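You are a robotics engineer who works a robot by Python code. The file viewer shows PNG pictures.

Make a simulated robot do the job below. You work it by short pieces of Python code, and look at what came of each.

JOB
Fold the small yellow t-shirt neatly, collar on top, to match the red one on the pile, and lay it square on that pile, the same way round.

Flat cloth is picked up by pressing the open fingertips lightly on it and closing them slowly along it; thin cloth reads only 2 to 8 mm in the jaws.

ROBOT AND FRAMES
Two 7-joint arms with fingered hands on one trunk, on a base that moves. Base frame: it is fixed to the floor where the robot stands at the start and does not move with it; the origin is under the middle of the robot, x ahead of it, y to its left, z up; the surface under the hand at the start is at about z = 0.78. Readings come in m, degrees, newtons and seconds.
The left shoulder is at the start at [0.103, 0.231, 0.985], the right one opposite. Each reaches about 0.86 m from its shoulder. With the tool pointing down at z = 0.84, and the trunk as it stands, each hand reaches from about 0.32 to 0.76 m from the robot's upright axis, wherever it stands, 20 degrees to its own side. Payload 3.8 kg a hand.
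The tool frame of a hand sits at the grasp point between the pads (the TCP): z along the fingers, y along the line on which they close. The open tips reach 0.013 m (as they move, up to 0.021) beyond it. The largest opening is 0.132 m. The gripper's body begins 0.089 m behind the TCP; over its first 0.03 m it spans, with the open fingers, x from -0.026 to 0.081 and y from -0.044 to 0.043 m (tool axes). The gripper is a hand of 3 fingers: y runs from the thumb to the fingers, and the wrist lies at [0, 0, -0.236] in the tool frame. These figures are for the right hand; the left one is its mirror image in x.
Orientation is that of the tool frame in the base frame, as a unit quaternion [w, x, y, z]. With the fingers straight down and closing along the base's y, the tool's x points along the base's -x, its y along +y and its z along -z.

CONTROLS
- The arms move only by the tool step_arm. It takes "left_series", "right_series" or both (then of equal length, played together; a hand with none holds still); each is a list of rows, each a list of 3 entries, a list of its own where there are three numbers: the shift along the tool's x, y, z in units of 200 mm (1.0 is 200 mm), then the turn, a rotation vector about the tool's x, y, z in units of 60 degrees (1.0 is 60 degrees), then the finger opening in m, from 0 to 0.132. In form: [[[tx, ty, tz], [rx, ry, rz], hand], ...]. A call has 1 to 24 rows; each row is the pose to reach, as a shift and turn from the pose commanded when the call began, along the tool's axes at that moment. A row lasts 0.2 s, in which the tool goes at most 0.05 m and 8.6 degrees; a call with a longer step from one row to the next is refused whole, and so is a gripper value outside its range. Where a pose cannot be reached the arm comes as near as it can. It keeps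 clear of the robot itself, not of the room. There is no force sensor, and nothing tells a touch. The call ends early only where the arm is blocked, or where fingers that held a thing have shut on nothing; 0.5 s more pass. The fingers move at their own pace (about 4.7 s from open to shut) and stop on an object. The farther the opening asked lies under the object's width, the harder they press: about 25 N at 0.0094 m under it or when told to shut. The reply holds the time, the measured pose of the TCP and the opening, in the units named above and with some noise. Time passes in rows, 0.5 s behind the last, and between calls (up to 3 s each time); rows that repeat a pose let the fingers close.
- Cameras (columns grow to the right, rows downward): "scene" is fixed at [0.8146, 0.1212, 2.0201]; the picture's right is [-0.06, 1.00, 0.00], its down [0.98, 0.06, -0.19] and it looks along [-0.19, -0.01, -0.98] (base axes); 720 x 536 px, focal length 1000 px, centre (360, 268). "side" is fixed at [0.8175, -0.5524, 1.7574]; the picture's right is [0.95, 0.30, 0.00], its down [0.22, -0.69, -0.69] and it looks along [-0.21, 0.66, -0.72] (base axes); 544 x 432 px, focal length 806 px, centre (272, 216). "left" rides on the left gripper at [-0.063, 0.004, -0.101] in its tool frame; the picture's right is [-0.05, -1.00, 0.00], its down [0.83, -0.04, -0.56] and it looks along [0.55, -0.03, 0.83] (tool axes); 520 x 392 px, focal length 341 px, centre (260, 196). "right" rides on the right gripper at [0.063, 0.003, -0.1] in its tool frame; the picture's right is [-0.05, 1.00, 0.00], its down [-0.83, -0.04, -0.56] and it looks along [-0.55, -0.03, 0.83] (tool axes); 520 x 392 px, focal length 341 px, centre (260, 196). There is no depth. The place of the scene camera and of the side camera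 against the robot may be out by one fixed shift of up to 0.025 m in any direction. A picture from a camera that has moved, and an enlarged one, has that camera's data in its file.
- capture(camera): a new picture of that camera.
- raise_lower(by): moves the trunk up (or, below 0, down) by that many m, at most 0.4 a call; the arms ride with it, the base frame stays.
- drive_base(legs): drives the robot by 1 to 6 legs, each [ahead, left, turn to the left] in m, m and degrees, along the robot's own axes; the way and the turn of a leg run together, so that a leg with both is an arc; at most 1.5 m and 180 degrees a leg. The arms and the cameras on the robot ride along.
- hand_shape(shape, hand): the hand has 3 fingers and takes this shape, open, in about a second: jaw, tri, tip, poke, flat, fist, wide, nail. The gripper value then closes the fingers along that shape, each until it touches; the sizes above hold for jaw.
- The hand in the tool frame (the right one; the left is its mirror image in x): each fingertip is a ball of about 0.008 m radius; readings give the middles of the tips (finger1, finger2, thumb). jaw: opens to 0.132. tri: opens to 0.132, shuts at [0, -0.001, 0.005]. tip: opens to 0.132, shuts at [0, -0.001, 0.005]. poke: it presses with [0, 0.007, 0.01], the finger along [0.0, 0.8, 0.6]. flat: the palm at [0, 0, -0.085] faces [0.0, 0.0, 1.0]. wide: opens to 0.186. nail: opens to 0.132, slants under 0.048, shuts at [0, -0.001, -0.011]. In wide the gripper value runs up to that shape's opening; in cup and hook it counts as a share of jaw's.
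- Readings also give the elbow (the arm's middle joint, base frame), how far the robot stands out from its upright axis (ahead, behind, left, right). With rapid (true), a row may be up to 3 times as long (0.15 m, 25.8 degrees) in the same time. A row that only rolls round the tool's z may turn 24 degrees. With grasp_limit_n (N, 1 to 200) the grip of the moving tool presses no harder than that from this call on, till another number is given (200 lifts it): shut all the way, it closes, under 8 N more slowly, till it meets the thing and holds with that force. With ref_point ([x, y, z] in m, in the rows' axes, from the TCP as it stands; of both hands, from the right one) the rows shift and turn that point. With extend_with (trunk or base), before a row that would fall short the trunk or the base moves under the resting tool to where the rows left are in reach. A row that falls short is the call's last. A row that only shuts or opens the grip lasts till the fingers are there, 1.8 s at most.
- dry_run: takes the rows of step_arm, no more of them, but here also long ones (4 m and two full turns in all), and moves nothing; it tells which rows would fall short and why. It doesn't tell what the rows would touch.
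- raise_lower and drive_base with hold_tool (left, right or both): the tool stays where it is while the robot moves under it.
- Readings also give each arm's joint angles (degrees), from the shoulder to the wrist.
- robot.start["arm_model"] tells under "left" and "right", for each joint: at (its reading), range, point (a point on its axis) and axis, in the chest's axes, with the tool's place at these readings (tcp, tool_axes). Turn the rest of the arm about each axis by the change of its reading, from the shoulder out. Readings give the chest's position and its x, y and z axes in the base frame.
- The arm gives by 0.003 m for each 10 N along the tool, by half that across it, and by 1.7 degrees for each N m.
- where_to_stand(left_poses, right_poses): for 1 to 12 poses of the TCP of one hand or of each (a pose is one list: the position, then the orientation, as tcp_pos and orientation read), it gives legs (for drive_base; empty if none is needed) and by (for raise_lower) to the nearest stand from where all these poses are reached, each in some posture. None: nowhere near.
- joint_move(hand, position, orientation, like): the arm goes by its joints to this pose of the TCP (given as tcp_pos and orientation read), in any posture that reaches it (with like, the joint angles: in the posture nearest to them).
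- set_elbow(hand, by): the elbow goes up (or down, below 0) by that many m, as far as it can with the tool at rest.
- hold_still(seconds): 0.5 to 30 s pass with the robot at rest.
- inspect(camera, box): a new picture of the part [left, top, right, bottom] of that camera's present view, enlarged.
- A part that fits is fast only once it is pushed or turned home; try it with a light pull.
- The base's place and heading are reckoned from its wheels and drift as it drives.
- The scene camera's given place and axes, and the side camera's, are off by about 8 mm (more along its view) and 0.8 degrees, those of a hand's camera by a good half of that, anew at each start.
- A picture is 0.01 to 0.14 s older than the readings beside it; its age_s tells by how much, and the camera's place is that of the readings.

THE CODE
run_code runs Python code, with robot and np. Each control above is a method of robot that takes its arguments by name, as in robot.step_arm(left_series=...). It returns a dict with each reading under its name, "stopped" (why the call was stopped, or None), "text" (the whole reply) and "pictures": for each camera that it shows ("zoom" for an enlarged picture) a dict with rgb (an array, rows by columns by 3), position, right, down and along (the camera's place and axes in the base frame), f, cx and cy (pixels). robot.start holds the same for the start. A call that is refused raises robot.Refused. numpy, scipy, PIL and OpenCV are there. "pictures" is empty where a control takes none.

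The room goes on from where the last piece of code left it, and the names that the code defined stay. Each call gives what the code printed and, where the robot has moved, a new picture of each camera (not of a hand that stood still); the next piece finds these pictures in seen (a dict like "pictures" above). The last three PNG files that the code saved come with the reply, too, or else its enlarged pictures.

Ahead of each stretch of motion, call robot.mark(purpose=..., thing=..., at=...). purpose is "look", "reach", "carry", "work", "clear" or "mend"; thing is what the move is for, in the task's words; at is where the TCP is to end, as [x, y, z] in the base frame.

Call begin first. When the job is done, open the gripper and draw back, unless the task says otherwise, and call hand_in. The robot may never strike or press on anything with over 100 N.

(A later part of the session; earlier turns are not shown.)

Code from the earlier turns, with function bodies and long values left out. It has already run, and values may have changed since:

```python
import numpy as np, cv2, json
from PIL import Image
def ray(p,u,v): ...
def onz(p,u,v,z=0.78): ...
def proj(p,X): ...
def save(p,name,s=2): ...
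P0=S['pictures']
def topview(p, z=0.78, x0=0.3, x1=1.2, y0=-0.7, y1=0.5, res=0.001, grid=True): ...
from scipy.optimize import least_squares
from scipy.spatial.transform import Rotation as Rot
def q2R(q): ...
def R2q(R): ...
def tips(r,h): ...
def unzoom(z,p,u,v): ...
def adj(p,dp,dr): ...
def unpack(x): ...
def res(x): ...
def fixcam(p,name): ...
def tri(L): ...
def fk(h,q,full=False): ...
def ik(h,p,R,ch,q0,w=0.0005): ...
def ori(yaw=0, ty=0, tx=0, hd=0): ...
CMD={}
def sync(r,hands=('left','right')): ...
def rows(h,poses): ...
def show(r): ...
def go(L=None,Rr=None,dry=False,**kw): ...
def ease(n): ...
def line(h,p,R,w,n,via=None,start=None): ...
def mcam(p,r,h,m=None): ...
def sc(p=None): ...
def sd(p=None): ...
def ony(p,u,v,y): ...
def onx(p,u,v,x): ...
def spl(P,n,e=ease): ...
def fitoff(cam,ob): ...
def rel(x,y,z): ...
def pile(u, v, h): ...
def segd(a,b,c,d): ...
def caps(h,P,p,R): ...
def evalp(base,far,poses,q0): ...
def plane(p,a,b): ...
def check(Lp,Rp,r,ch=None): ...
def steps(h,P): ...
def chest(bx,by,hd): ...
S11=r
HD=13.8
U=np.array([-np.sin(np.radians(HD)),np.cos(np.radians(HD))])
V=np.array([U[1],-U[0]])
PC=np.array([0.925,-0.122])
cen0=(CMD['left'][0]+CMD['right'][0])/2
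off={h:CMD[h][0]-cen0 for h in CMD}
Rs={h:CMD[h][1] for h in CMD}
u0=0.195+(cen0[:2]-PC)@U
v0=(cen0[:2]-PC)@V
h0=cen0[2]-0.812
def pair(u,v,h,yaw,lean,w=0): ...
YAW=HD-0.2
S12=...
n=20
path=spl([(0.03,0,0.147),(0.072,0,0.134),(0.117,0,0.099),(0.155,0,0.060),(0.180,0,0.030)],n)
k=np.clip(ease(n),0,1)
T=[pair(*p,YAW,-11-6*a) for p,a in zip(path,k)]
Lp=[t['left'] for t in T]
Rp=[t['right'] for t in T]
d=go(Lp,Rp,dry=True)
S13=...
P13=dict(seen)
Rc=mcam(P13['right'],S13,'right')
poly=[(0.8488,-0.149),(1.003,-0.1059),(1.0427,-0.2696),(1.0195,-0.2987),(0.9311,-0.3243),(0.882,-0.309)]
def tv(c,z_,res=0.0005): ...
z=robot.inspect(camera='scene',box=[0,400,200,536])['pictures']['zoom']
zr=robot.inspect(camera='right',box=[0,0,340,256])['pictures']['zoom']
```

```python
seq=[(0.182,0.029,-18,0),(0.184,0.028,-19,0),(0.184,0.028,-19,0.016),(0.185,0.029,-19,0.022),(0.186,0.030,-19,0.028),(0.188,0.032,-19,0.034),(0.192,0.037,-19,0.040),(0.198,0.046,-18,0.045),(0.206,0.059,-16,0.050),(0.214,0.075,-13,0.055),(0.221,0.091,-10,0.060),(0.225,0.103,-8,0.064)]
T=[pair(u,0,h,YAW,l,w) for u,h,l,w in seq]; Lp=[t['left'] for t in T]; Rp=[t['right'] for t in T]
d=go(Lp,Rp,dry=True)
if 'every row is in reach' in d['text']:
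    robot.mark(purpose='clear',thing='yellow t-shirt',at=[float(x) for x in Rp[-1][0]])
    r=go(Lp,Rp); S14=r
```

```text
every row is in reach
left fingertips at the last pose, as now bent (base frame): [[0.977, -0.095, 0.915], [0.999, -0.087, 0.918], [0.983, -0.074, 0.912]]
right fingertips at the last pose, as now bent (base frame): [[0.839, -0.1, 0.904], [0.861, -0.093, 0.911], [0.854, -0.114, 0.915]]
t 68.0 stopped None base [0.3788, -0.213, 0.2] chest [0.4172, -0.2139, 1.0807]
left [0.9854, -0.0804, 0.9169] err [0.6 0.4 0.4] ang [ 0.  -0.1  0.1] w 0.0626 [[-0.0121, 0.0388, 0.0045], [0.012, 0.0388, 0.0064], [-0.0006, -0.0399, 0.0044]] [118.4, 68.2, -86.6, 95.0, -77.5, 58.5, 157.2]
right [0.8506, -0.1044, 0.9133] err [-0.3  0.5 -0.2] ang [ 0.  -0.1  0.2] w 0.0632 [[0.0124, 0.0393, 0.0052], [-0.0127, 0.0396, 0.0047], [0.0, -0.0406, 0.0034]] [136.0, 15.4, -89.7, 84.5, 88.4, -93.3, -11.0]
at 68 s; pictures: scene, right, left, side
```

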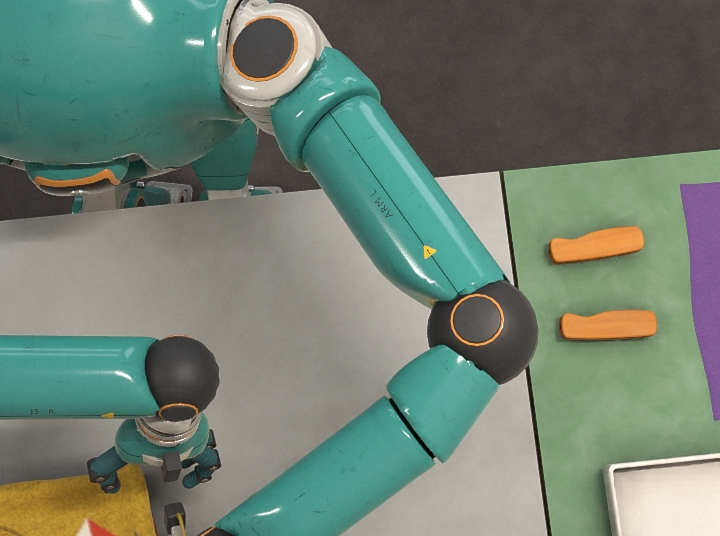

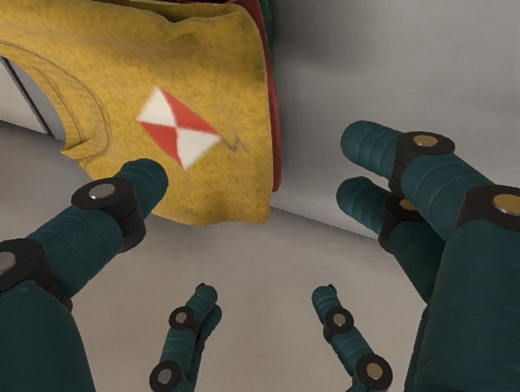

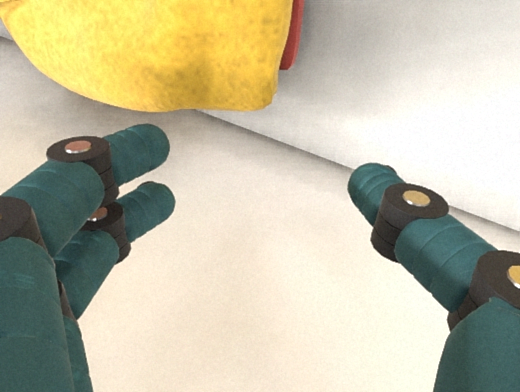

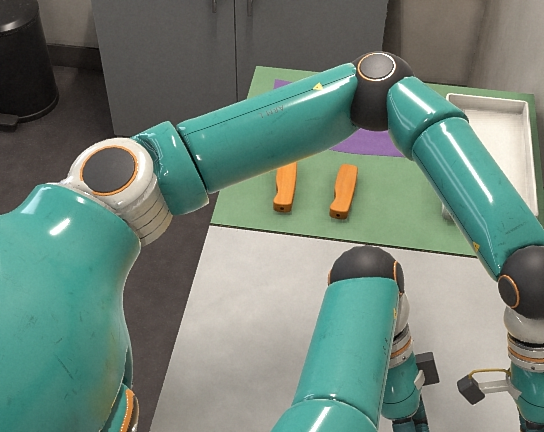

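```python
P14=dict(seen); n=15
Lp=line('left',(0.83,0.10,1.0),ori(125),0.132,n,via=(0.94,0.03,0.99)); Rp=line('right',(0.79,-0.235,1.05),ori(8),0.132,n,via=(0.82,-0.11,1.02))
print(steps('left',Lp),steps('right',Rp)); check(Lp,Rp,S14); d=go(Lp,Rp,dry=True)
if 'every row is in reach' in d['text']:
    robot.mark(purpose='clear',thing='yellow t-shirt',at=[0.79,-0.235,1.05])
    r=go(Lp,Rp); S15=r
```

```text
[0.022 6.597] [0.018 2.543]
[(0.025, 0.0), (0.03, 0.0), (0.041, 0.0), (0.059, 0.0), (0.081, 0.0), (0.105, 0.0), (0.124, 0.0), (0.143, 0.0), (0.162, 0.0), (0.18, 0.0), (0.198, 0.0), (0.216, 0.0), (0.233, 0.0), (0.247, 0.0), (0.257, 0.0)]
{'left': array([125.,  93., -80., 110., -69.,  96.,  81.]), 'right': array([135.,  50., -70., 103., 116., -99., -11.])}
every row is in reach
left fingertips at the last pose, as now bent (base frame): [[0.792, 0.088, 0.995], [0.805, 0.068, 0.994], [0.863, 0.123, 0.996]]
right fingertips at the last pose, as now bent (base frame): [[0.772, -0.197, 1.045], [0.796, -0.193, 1.045], [0.795, -0.275, 1.046]]
t 71.4 stopped None base [0.3788, -0.213, 0.2] chest [0.4171, -0.2142, 1.0806]
left [0.8307, 0.1003, 0.9997] err [ 0.7  0.3 -0.3] ang [-0.1 -0.1 -0.1] w 0.1302 [[-0.0121, 0.0732, 0.0049], [0.0122, 0.0741, 0.0048], [0.0005, -0.0755, 0.0048]] [125.2, 92.9, -80.0, 110.4, -69.3, 96.3, 80.7]
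right [0.789, -0.2351, 1.0502] err [-1.  -0.1  0.2] ang [-0.   0.1  0. ] w 0.1318 [[0.0124, 0.0746, 0.0049], [-0.0121, 0.0735, 0.0048], [-0.0001, -0.0747, 0.004]] [134.8, 49.5, -70.1, 102.9, 116.2, -99.0, -10.7]
at 71 s; pictures: scene, right, left, side
```

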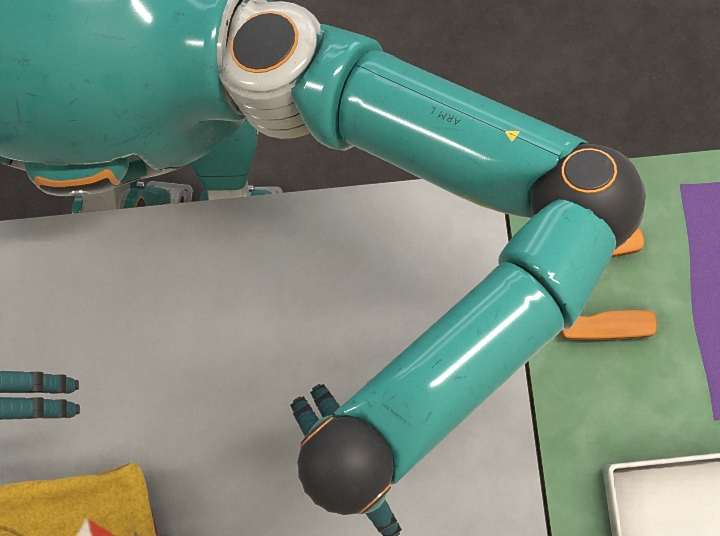

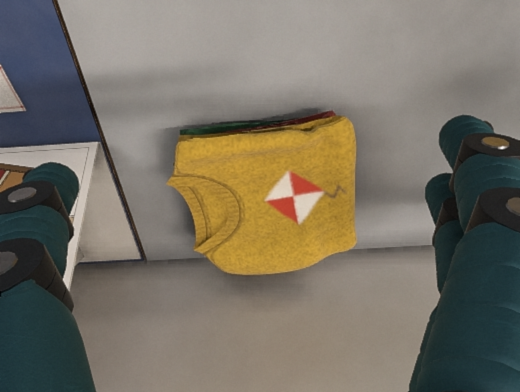

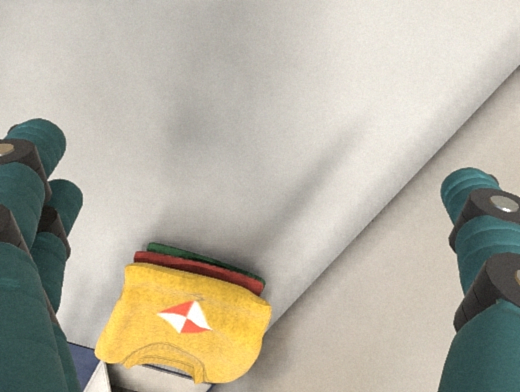

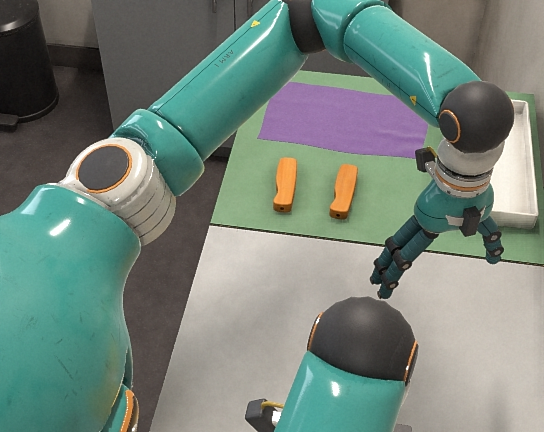

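```python
zr=robot.inspect(camera='right',box=[145,95,385,290])['pictures']['zoom']; save(zr,'a.png',2.2)
zl=robot.inspect(camera='left',box=[80,230,295,392])['pictures']['zoom']; save(zl,'b.png',2.2)
Rc=mcam(zr,S15,'right'); Lc=mcam(zl,S15,'left')
Image.fromarray(np.hstack([tv(Rc,0.835),tv(Lc,0.835)])).save('c.png')
```

```text
at 71 s; pictures: a.png, b.png, c.png
```

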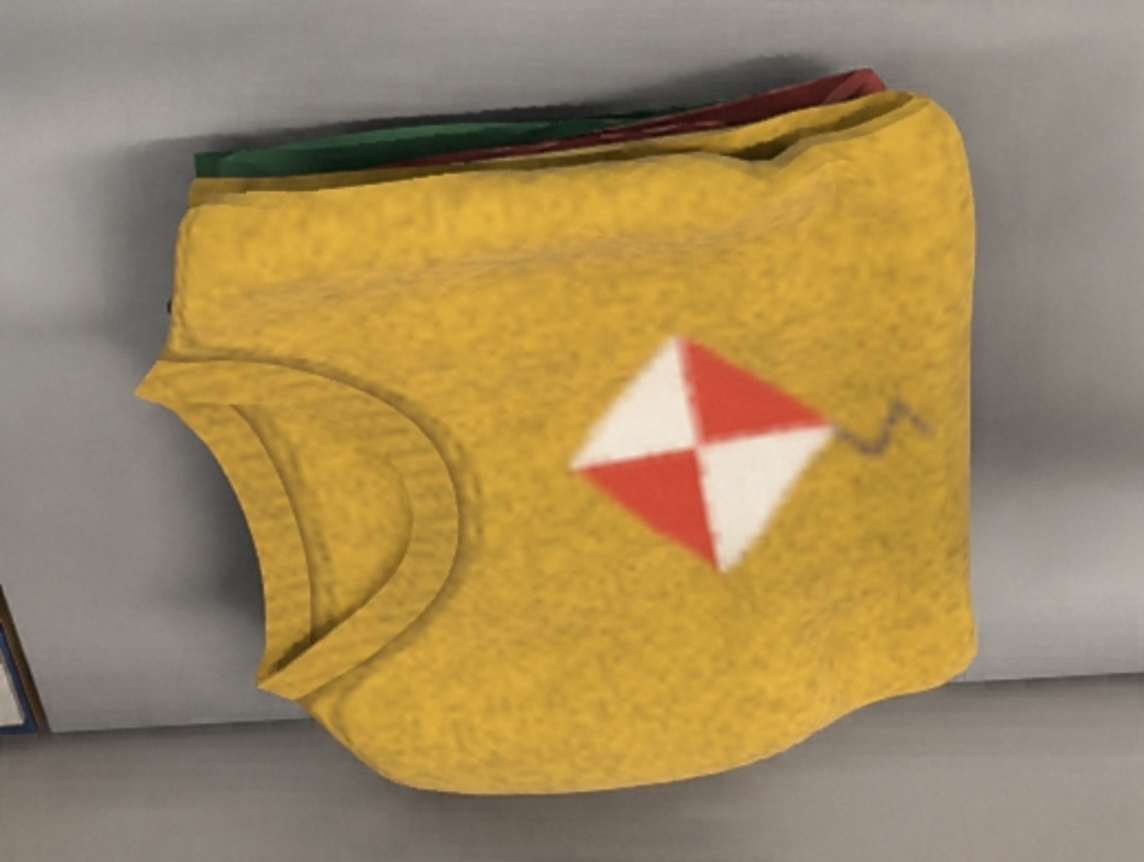

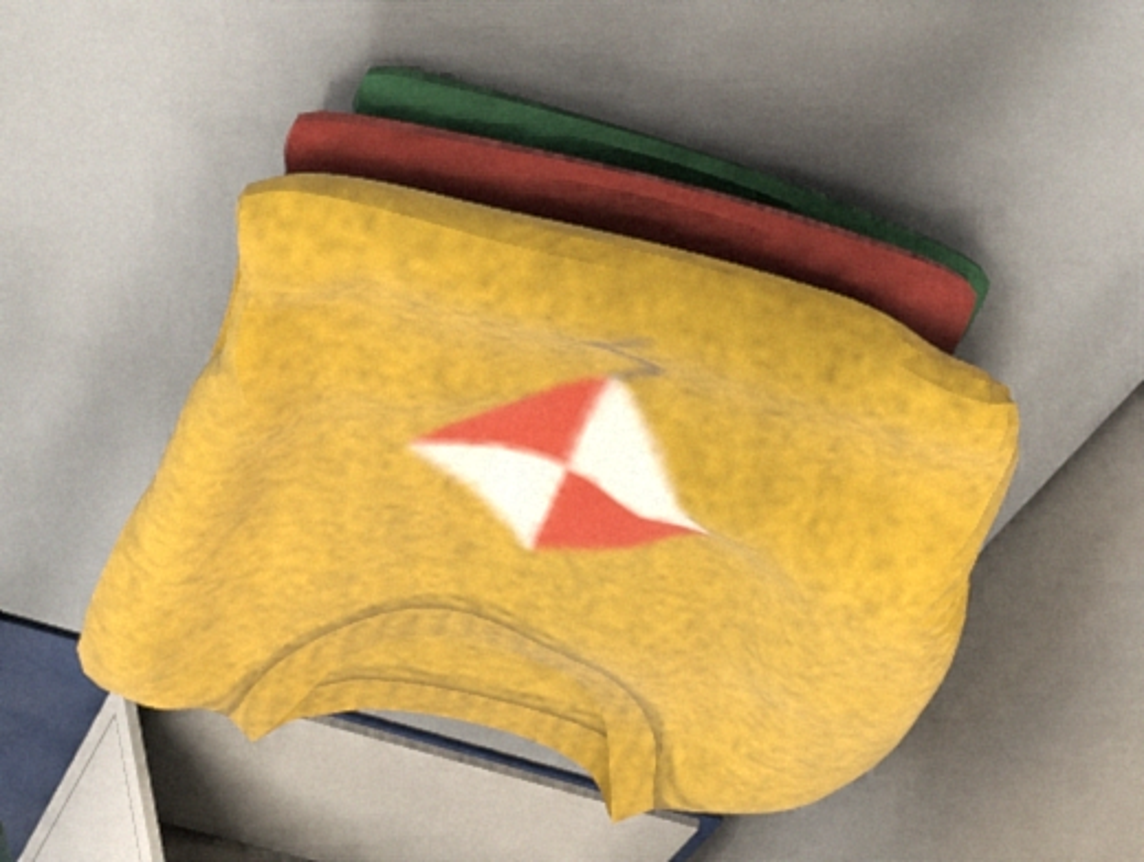

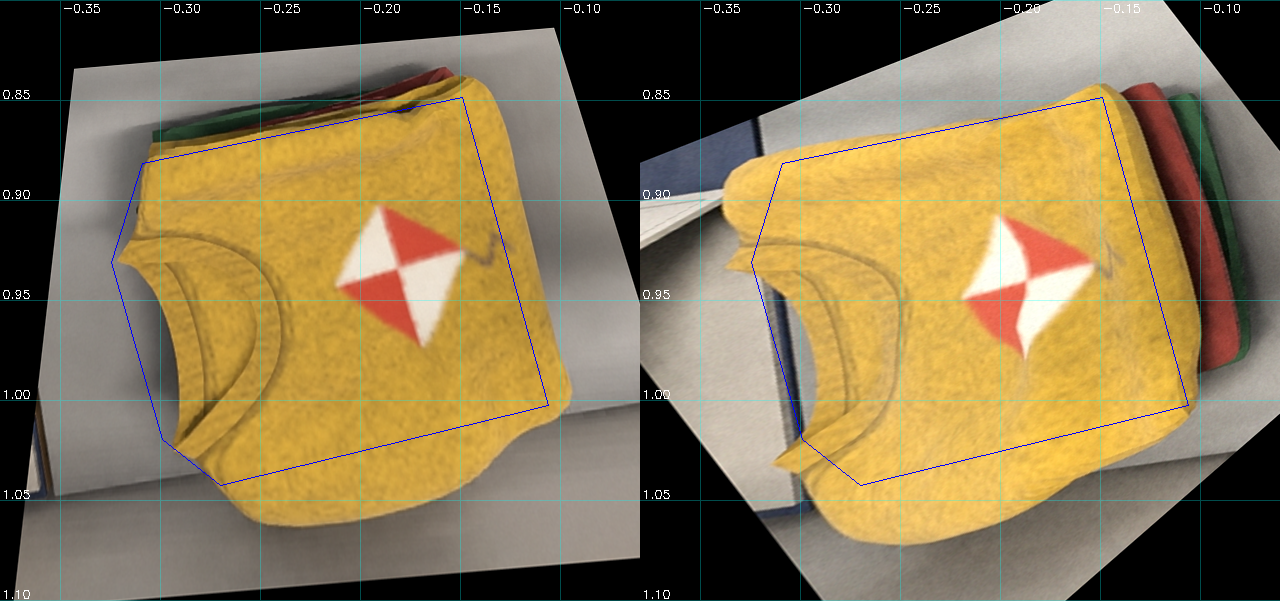

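```python
def uvh(X): return np.round([0.195+(X[:2]-PC)@U,(X[:2]-PC)@V,X[2]-0.812],4)
for n_,a_,b_ in [('tip near',(135,393),(255,740)),('tip far',(258,686),(617,820)),('kc',(698,445),(567,470)),('kn',(679,335),(411,443)),('kf',(722,572),(708,532)),('kt',(570,468),(533,550)),('kh',(836,425),(610,375)),('fold near',(925,100),(245,190)),('fold far',(972,660),(1013,400)),('neck',(458,520),(432,597))]:
    print(n_,uvh(tri([(Rc,a_[0]/2.2,a_[1]/2.2),(Lc,b_[0]/2.2,b_[1]/2.2)])))
# visual hull of the yellow cloth from the hand cameras
def ymask(p):
    hsv=cv2.cvtColor(np.asarray(p['rgb']).astype(np.uint8),cv2.COLOR_RGB2HSV); m=((hsv[...,0]>15)&(hsv[...,0]<35)&(hsv[...,1]>75)).astype(np.uint8)
    fing=((hsv[...,0]>75)&(hsv[...,0]<110)&(hsv[...,1]>60)).astype(np.uint8)
    c,_=cv2.findContours(cv2.morphologyEx(m,cv2.MORPH_OPEN,np.ones((3,3))),cv2.RETR_EXTERNAL,cv2.CHAIN_APPROX_NONE); M=np.zeros_like(m); cv2.drawContours(M,[max(c,key=cv2.contourArea)],-1,1,-1)
    return M|cv2.dilate(fing,np.ones((5,5)))
views=[Rc,Lc,mcam(P14['right'],S14,'right'),mcam(P14['left'],S14,'left')]
ims=[]
vs=np.arange(-0.12,0.14,0.0005); hs=np.arange(0.09,-0.02,-0.0005); Vv,Hh=np.meshgrid(vs,hs)
for u_ in(0.05,0.09,0.13,0.18):
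    xy=PC+U*(u_-0.195); X=np.stack([xy[0]+V[0]*Vv,xy[1]+V[1]*Vv,0.812+Hh],-1); cnt=np.zeros(Vv.shape)
    for p in views:
        M=ymask(p); D=X-np.array(p['position']); a=D@np.array(p['along']); uu=(p['cx']+p['f']*(D@np.array(p['right']))/a).astype(int); vv=(p['cy']+p['f']*(D@np.array(p['down']))/a).astype(int)
        ins=(uu>=0)&(uu<M.shape[1])&(vv>=0)&(vv<M.shape[0]); ok=np.ones(Vv.shape); ok[ins]=M[vv[ins],uu[ins]]; cnt+=ok
    im=np.repeat((np.where(cnt==4,255,cnt*45))[...,None],3,2).astype(np.uint8)
    for v_ in np.arange(-0.1,0.131,0.02): cv2.line(im,(int((v_+0.12)/0.0005),0),(int((v_+0.12)/0.0005),220),(255,0,0),1); cv2.putText(im,'%d'%round(v_*1000),(int((v_+0.12)/0.0005)+2,10),0,0.35,(0,200,255),1)
    for h_ in(0,0.02,0.04,0.06): cv2.line(im,(0,int((0.09-h_)/0.0005)),(520,int((0.09-h_)/0.0005)),(0,160,0),1)
    cv2.putText(im,'u=%.2f'%u_,(4,30),0,0.5,(255,255,0),1); ims.append(im)
Image.fromarray(np.vstack([np.hstack(ims[:2]),np.hstack(ims[2:])])).save('a.png')
```

```text
tip near [ 0.0024 -0.0451  0.0308]
tip far [0.0076 0.0509 0.0328]
kc [ 0.1348 -0.0042  0.0257]
kn [ 0.1335 -0.039   0.0289]
kf [0.137  0.0303 0.0337]
kt [ 0.1021 -0.0024  0.0254]
kh [ 0.1694 -0.0051  0.0255]
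fold near [ 0.1928 -0.0885  0.026 ]
fold far [0.2023 0.0762 0.0292]
neck [ 0.0771 -0.0115  0.0359]
at 71 s; pictures: a.png
```

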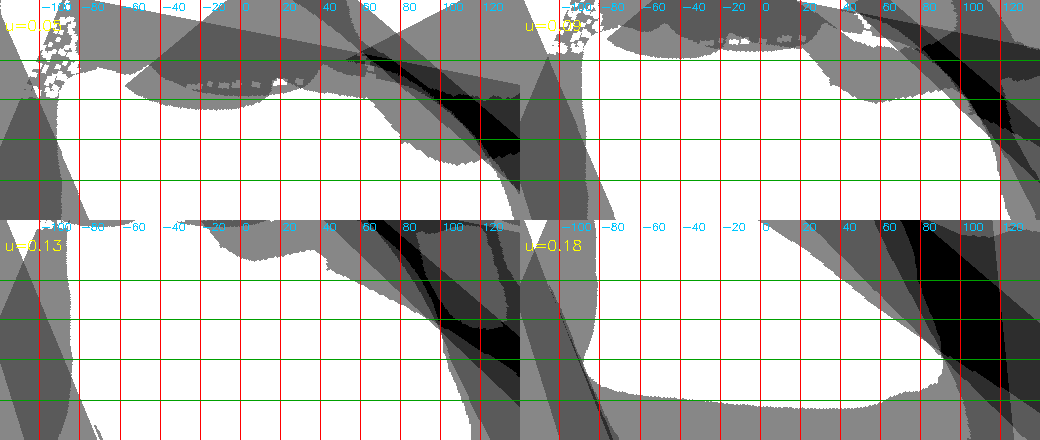

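```python
from scipy.ndimage import gaussian_filter, median_filter
res_=0.0007; us=np.arange(-0.02,0.22,res_); vs=np.arange(-0.11,0.135,res_); Ug,Vg=np.meshgrid(us,vs)
Xg=PC[0]+U[0]*(Ug-0.195)+V[0]*Vg; Yg=PC[1]+U[1]*(Ug-0.195)+V[1]*Vg
def warp(p,Z,img):
    D=np.stack([Xg,Yg,Z+0*Xg],-1)-np.array(p['position']); a=D@np.array(p['along'])
    u=p['cx']+p['f']*(D@np.array(p['right']))/a-0.5; v=p['cy']+p['f']*(D@np.array(p['down']))/a-0.5
    return cv2.remap(img,u.astype(np.float32),v.astype(np.float32),cv2.INTER_LINEAR)
def gray(p): return np.log(np.asarray(p['rgb'])[...,1].astype(np.float32)+5)
def hp(a):
    a=gaussian_filter(a,1.0)-gaussian_filter(a,4); return a/np.sqrt(gaussian_filter(a*a,5)+1e-6)
# line the two views up on the print and collar first
prs=[((135,393),(255,740)),((258,686),(617,820)),((698,445),(567,470)),((679,335),(411,443)),((722,572),(708,532)),((570,468),(533,550)),((836,425),(610,375))]
def f(x):
    L2=adj(Lc,x[:3],x[3:]); o=[x[:3]/0.004,x[3:]/0.005]
    for a_,b_ in prs:
        X=tri([(Rc,a_[0]/2.2,a_[1]/2.2),(L2,b_[0]/2.2,b_[1]/2.2)]); o.append((proj(Rc,X)-np.array(a_)/2.2)/0.7)
    return np.concatenate(o)
s=least_squares(f,np.zeros(6),x_scale=0.01); print(np.round(s.x,4),s.cost); L2=adj(Lc,s.x[:3],s.x[3:])
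hs=np.arange(0.005,0.07,0.0005); gR,gL=gray(Rc),gray(L2)
sc_=np.array([gaussian_filter(hp(warp(Rc,0.812+h,gR))*hp(warp(L2,0.812+h,gL)),5) for h in hs]); sc_=gaussian_filter(sc_,(1.5,2,2))
H=median_filter(hs[sc_.argmax(0)],9); Q=sc_.max(0)
col=cv2.applyColorMap(np.clip((H-0.01)/0.05*255,0,255).astype(np.uint8),cv2.COLORMAP_JET)[...,::-1].copy(); col[Q<0.17]=0
o=warp(Rc,0.812+H,np.asarray(Rc['rgb']).astype(np.uint8))
im=cv2.resize(np.hstack([col,o]),None,fx=2,fy=2)
for v_ in(-0.083,0,0.083,0.1): cv2.line(im,(0,int((v_+0.11)/res_*2)),(im.shape[1],int((v_+0.11)/res_*2)),(255,255,255),1)
Image.fromarray(im).save('a.png')
for u_ in(0.04,0.07,0.10,0.13,0.16,0.18):
    j=int((u_+0.02)/res_); print(u_,' '.join('%d:%s'%(round(v_*1000),'%d'%round(H[int((v_+0.11)/res_),j]*1000) if Q[int((v_+0.11)/res_),j]>0.17 else '-') for v_ in np.arange(-0.08,0.111,0.01)))
```

```text
[-0.0042  0.0002 -0.0033 -0.0009  0.0031  0.0022] 2.8833203341615636
0.04 -80:12 -70:58 -60:37 -50:27 -40:19 -30:36 -20:35 -10:18 0:18 10:18 20:18 30:22 40:23 50:25 60:53 70:54 80:35 90:34 100:30 110:14
0.07 -80:18 -70:40 -60:29 -50:27 -40:25 -30:23 -20:23 -10:24 0:25 10:27 20:27 30:27 40:29 50:29 60:32 70:38 80:48 90:44 100:31 110:26
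0.1 -80:40 -70:39 -60:28 -50:27 -40:26 -30:24 -20:23 -10:23 0:25 10:28 20:30 30:31 40:31 50:32 60:31 70:25 80:43 90:20 100:36 110:11
0.13 -80:39 -70:38 -60:28 -50:27 -40:26 -30:24 -20:22 -10:23 0:25 10:31 20:31 30:14 40:63 50:63 60:30 70:13 80:23 90:39 100:38 110:40
0.16 -80:16 -70:30 -60:29 -50:29 -40:28 -30:66 -20:23 -10:23 0:24 10:26 20:29 30:31 40:33 50:34 60:33 70:28 80:34 90:34 100:- 110:-
0.18 -80:50 -70:64 -60:29 -50:29 -40:30 -30:53 -20:45 -10:44 0:26 10:48 20:28 30:29 40:30 50:43 60:13 70:33 80:28 90:27 100:- 110:60
at 71 s; pictures: a.png
```

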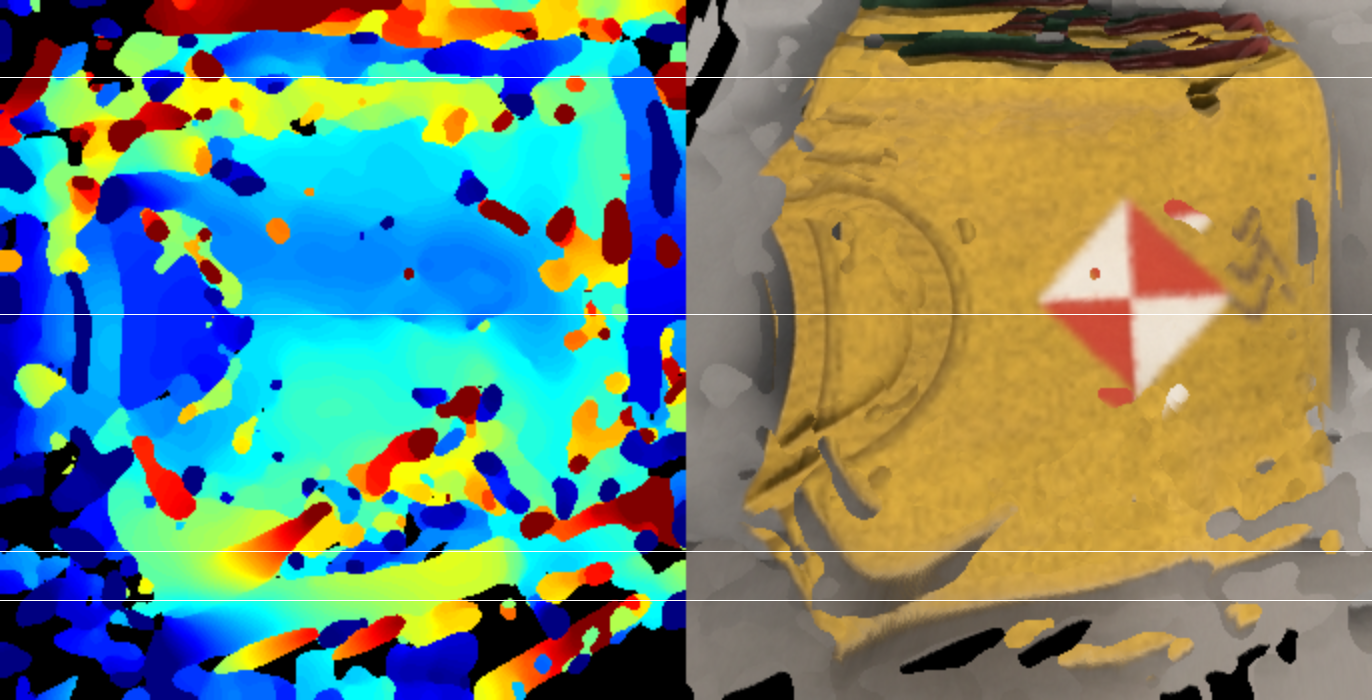

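```python
print('red fold corner now',np.round(tri([(Rc,868/2.2,72/2.2),(Lc,298/2.2,118/2.2)]),3),'at the start [0.849 -0.149 0.801]')
print('board corner now',np.round(onz(mcam(seen['right'],S15,'right'),98,143,0.787),3),'before [0.912 -0.413]')
a=np.asarray(P0['side']['rgb']).astype(float); b=np.asarray(robot.capture(camera='side')['pictures']['side']['rgb']).astype(float)
Image.fromarray(np.hstack([a,b]).astype(np.uint8)).save('a.png')
```

```text
red fold corner now [ 0.845 -0.151  0.809] at the start [0.849 -0.149 0.801]
board corner now [ 0.911 -0.409  0.787] before [0.912 -0.413]
at 71 s; pictures: a.png
```

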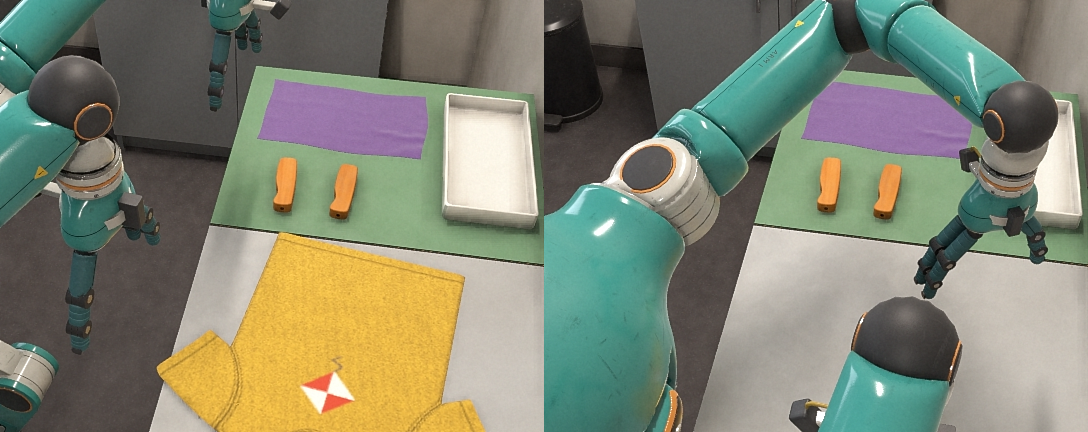

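Request:
hand_in()

```text
Handed in.
```

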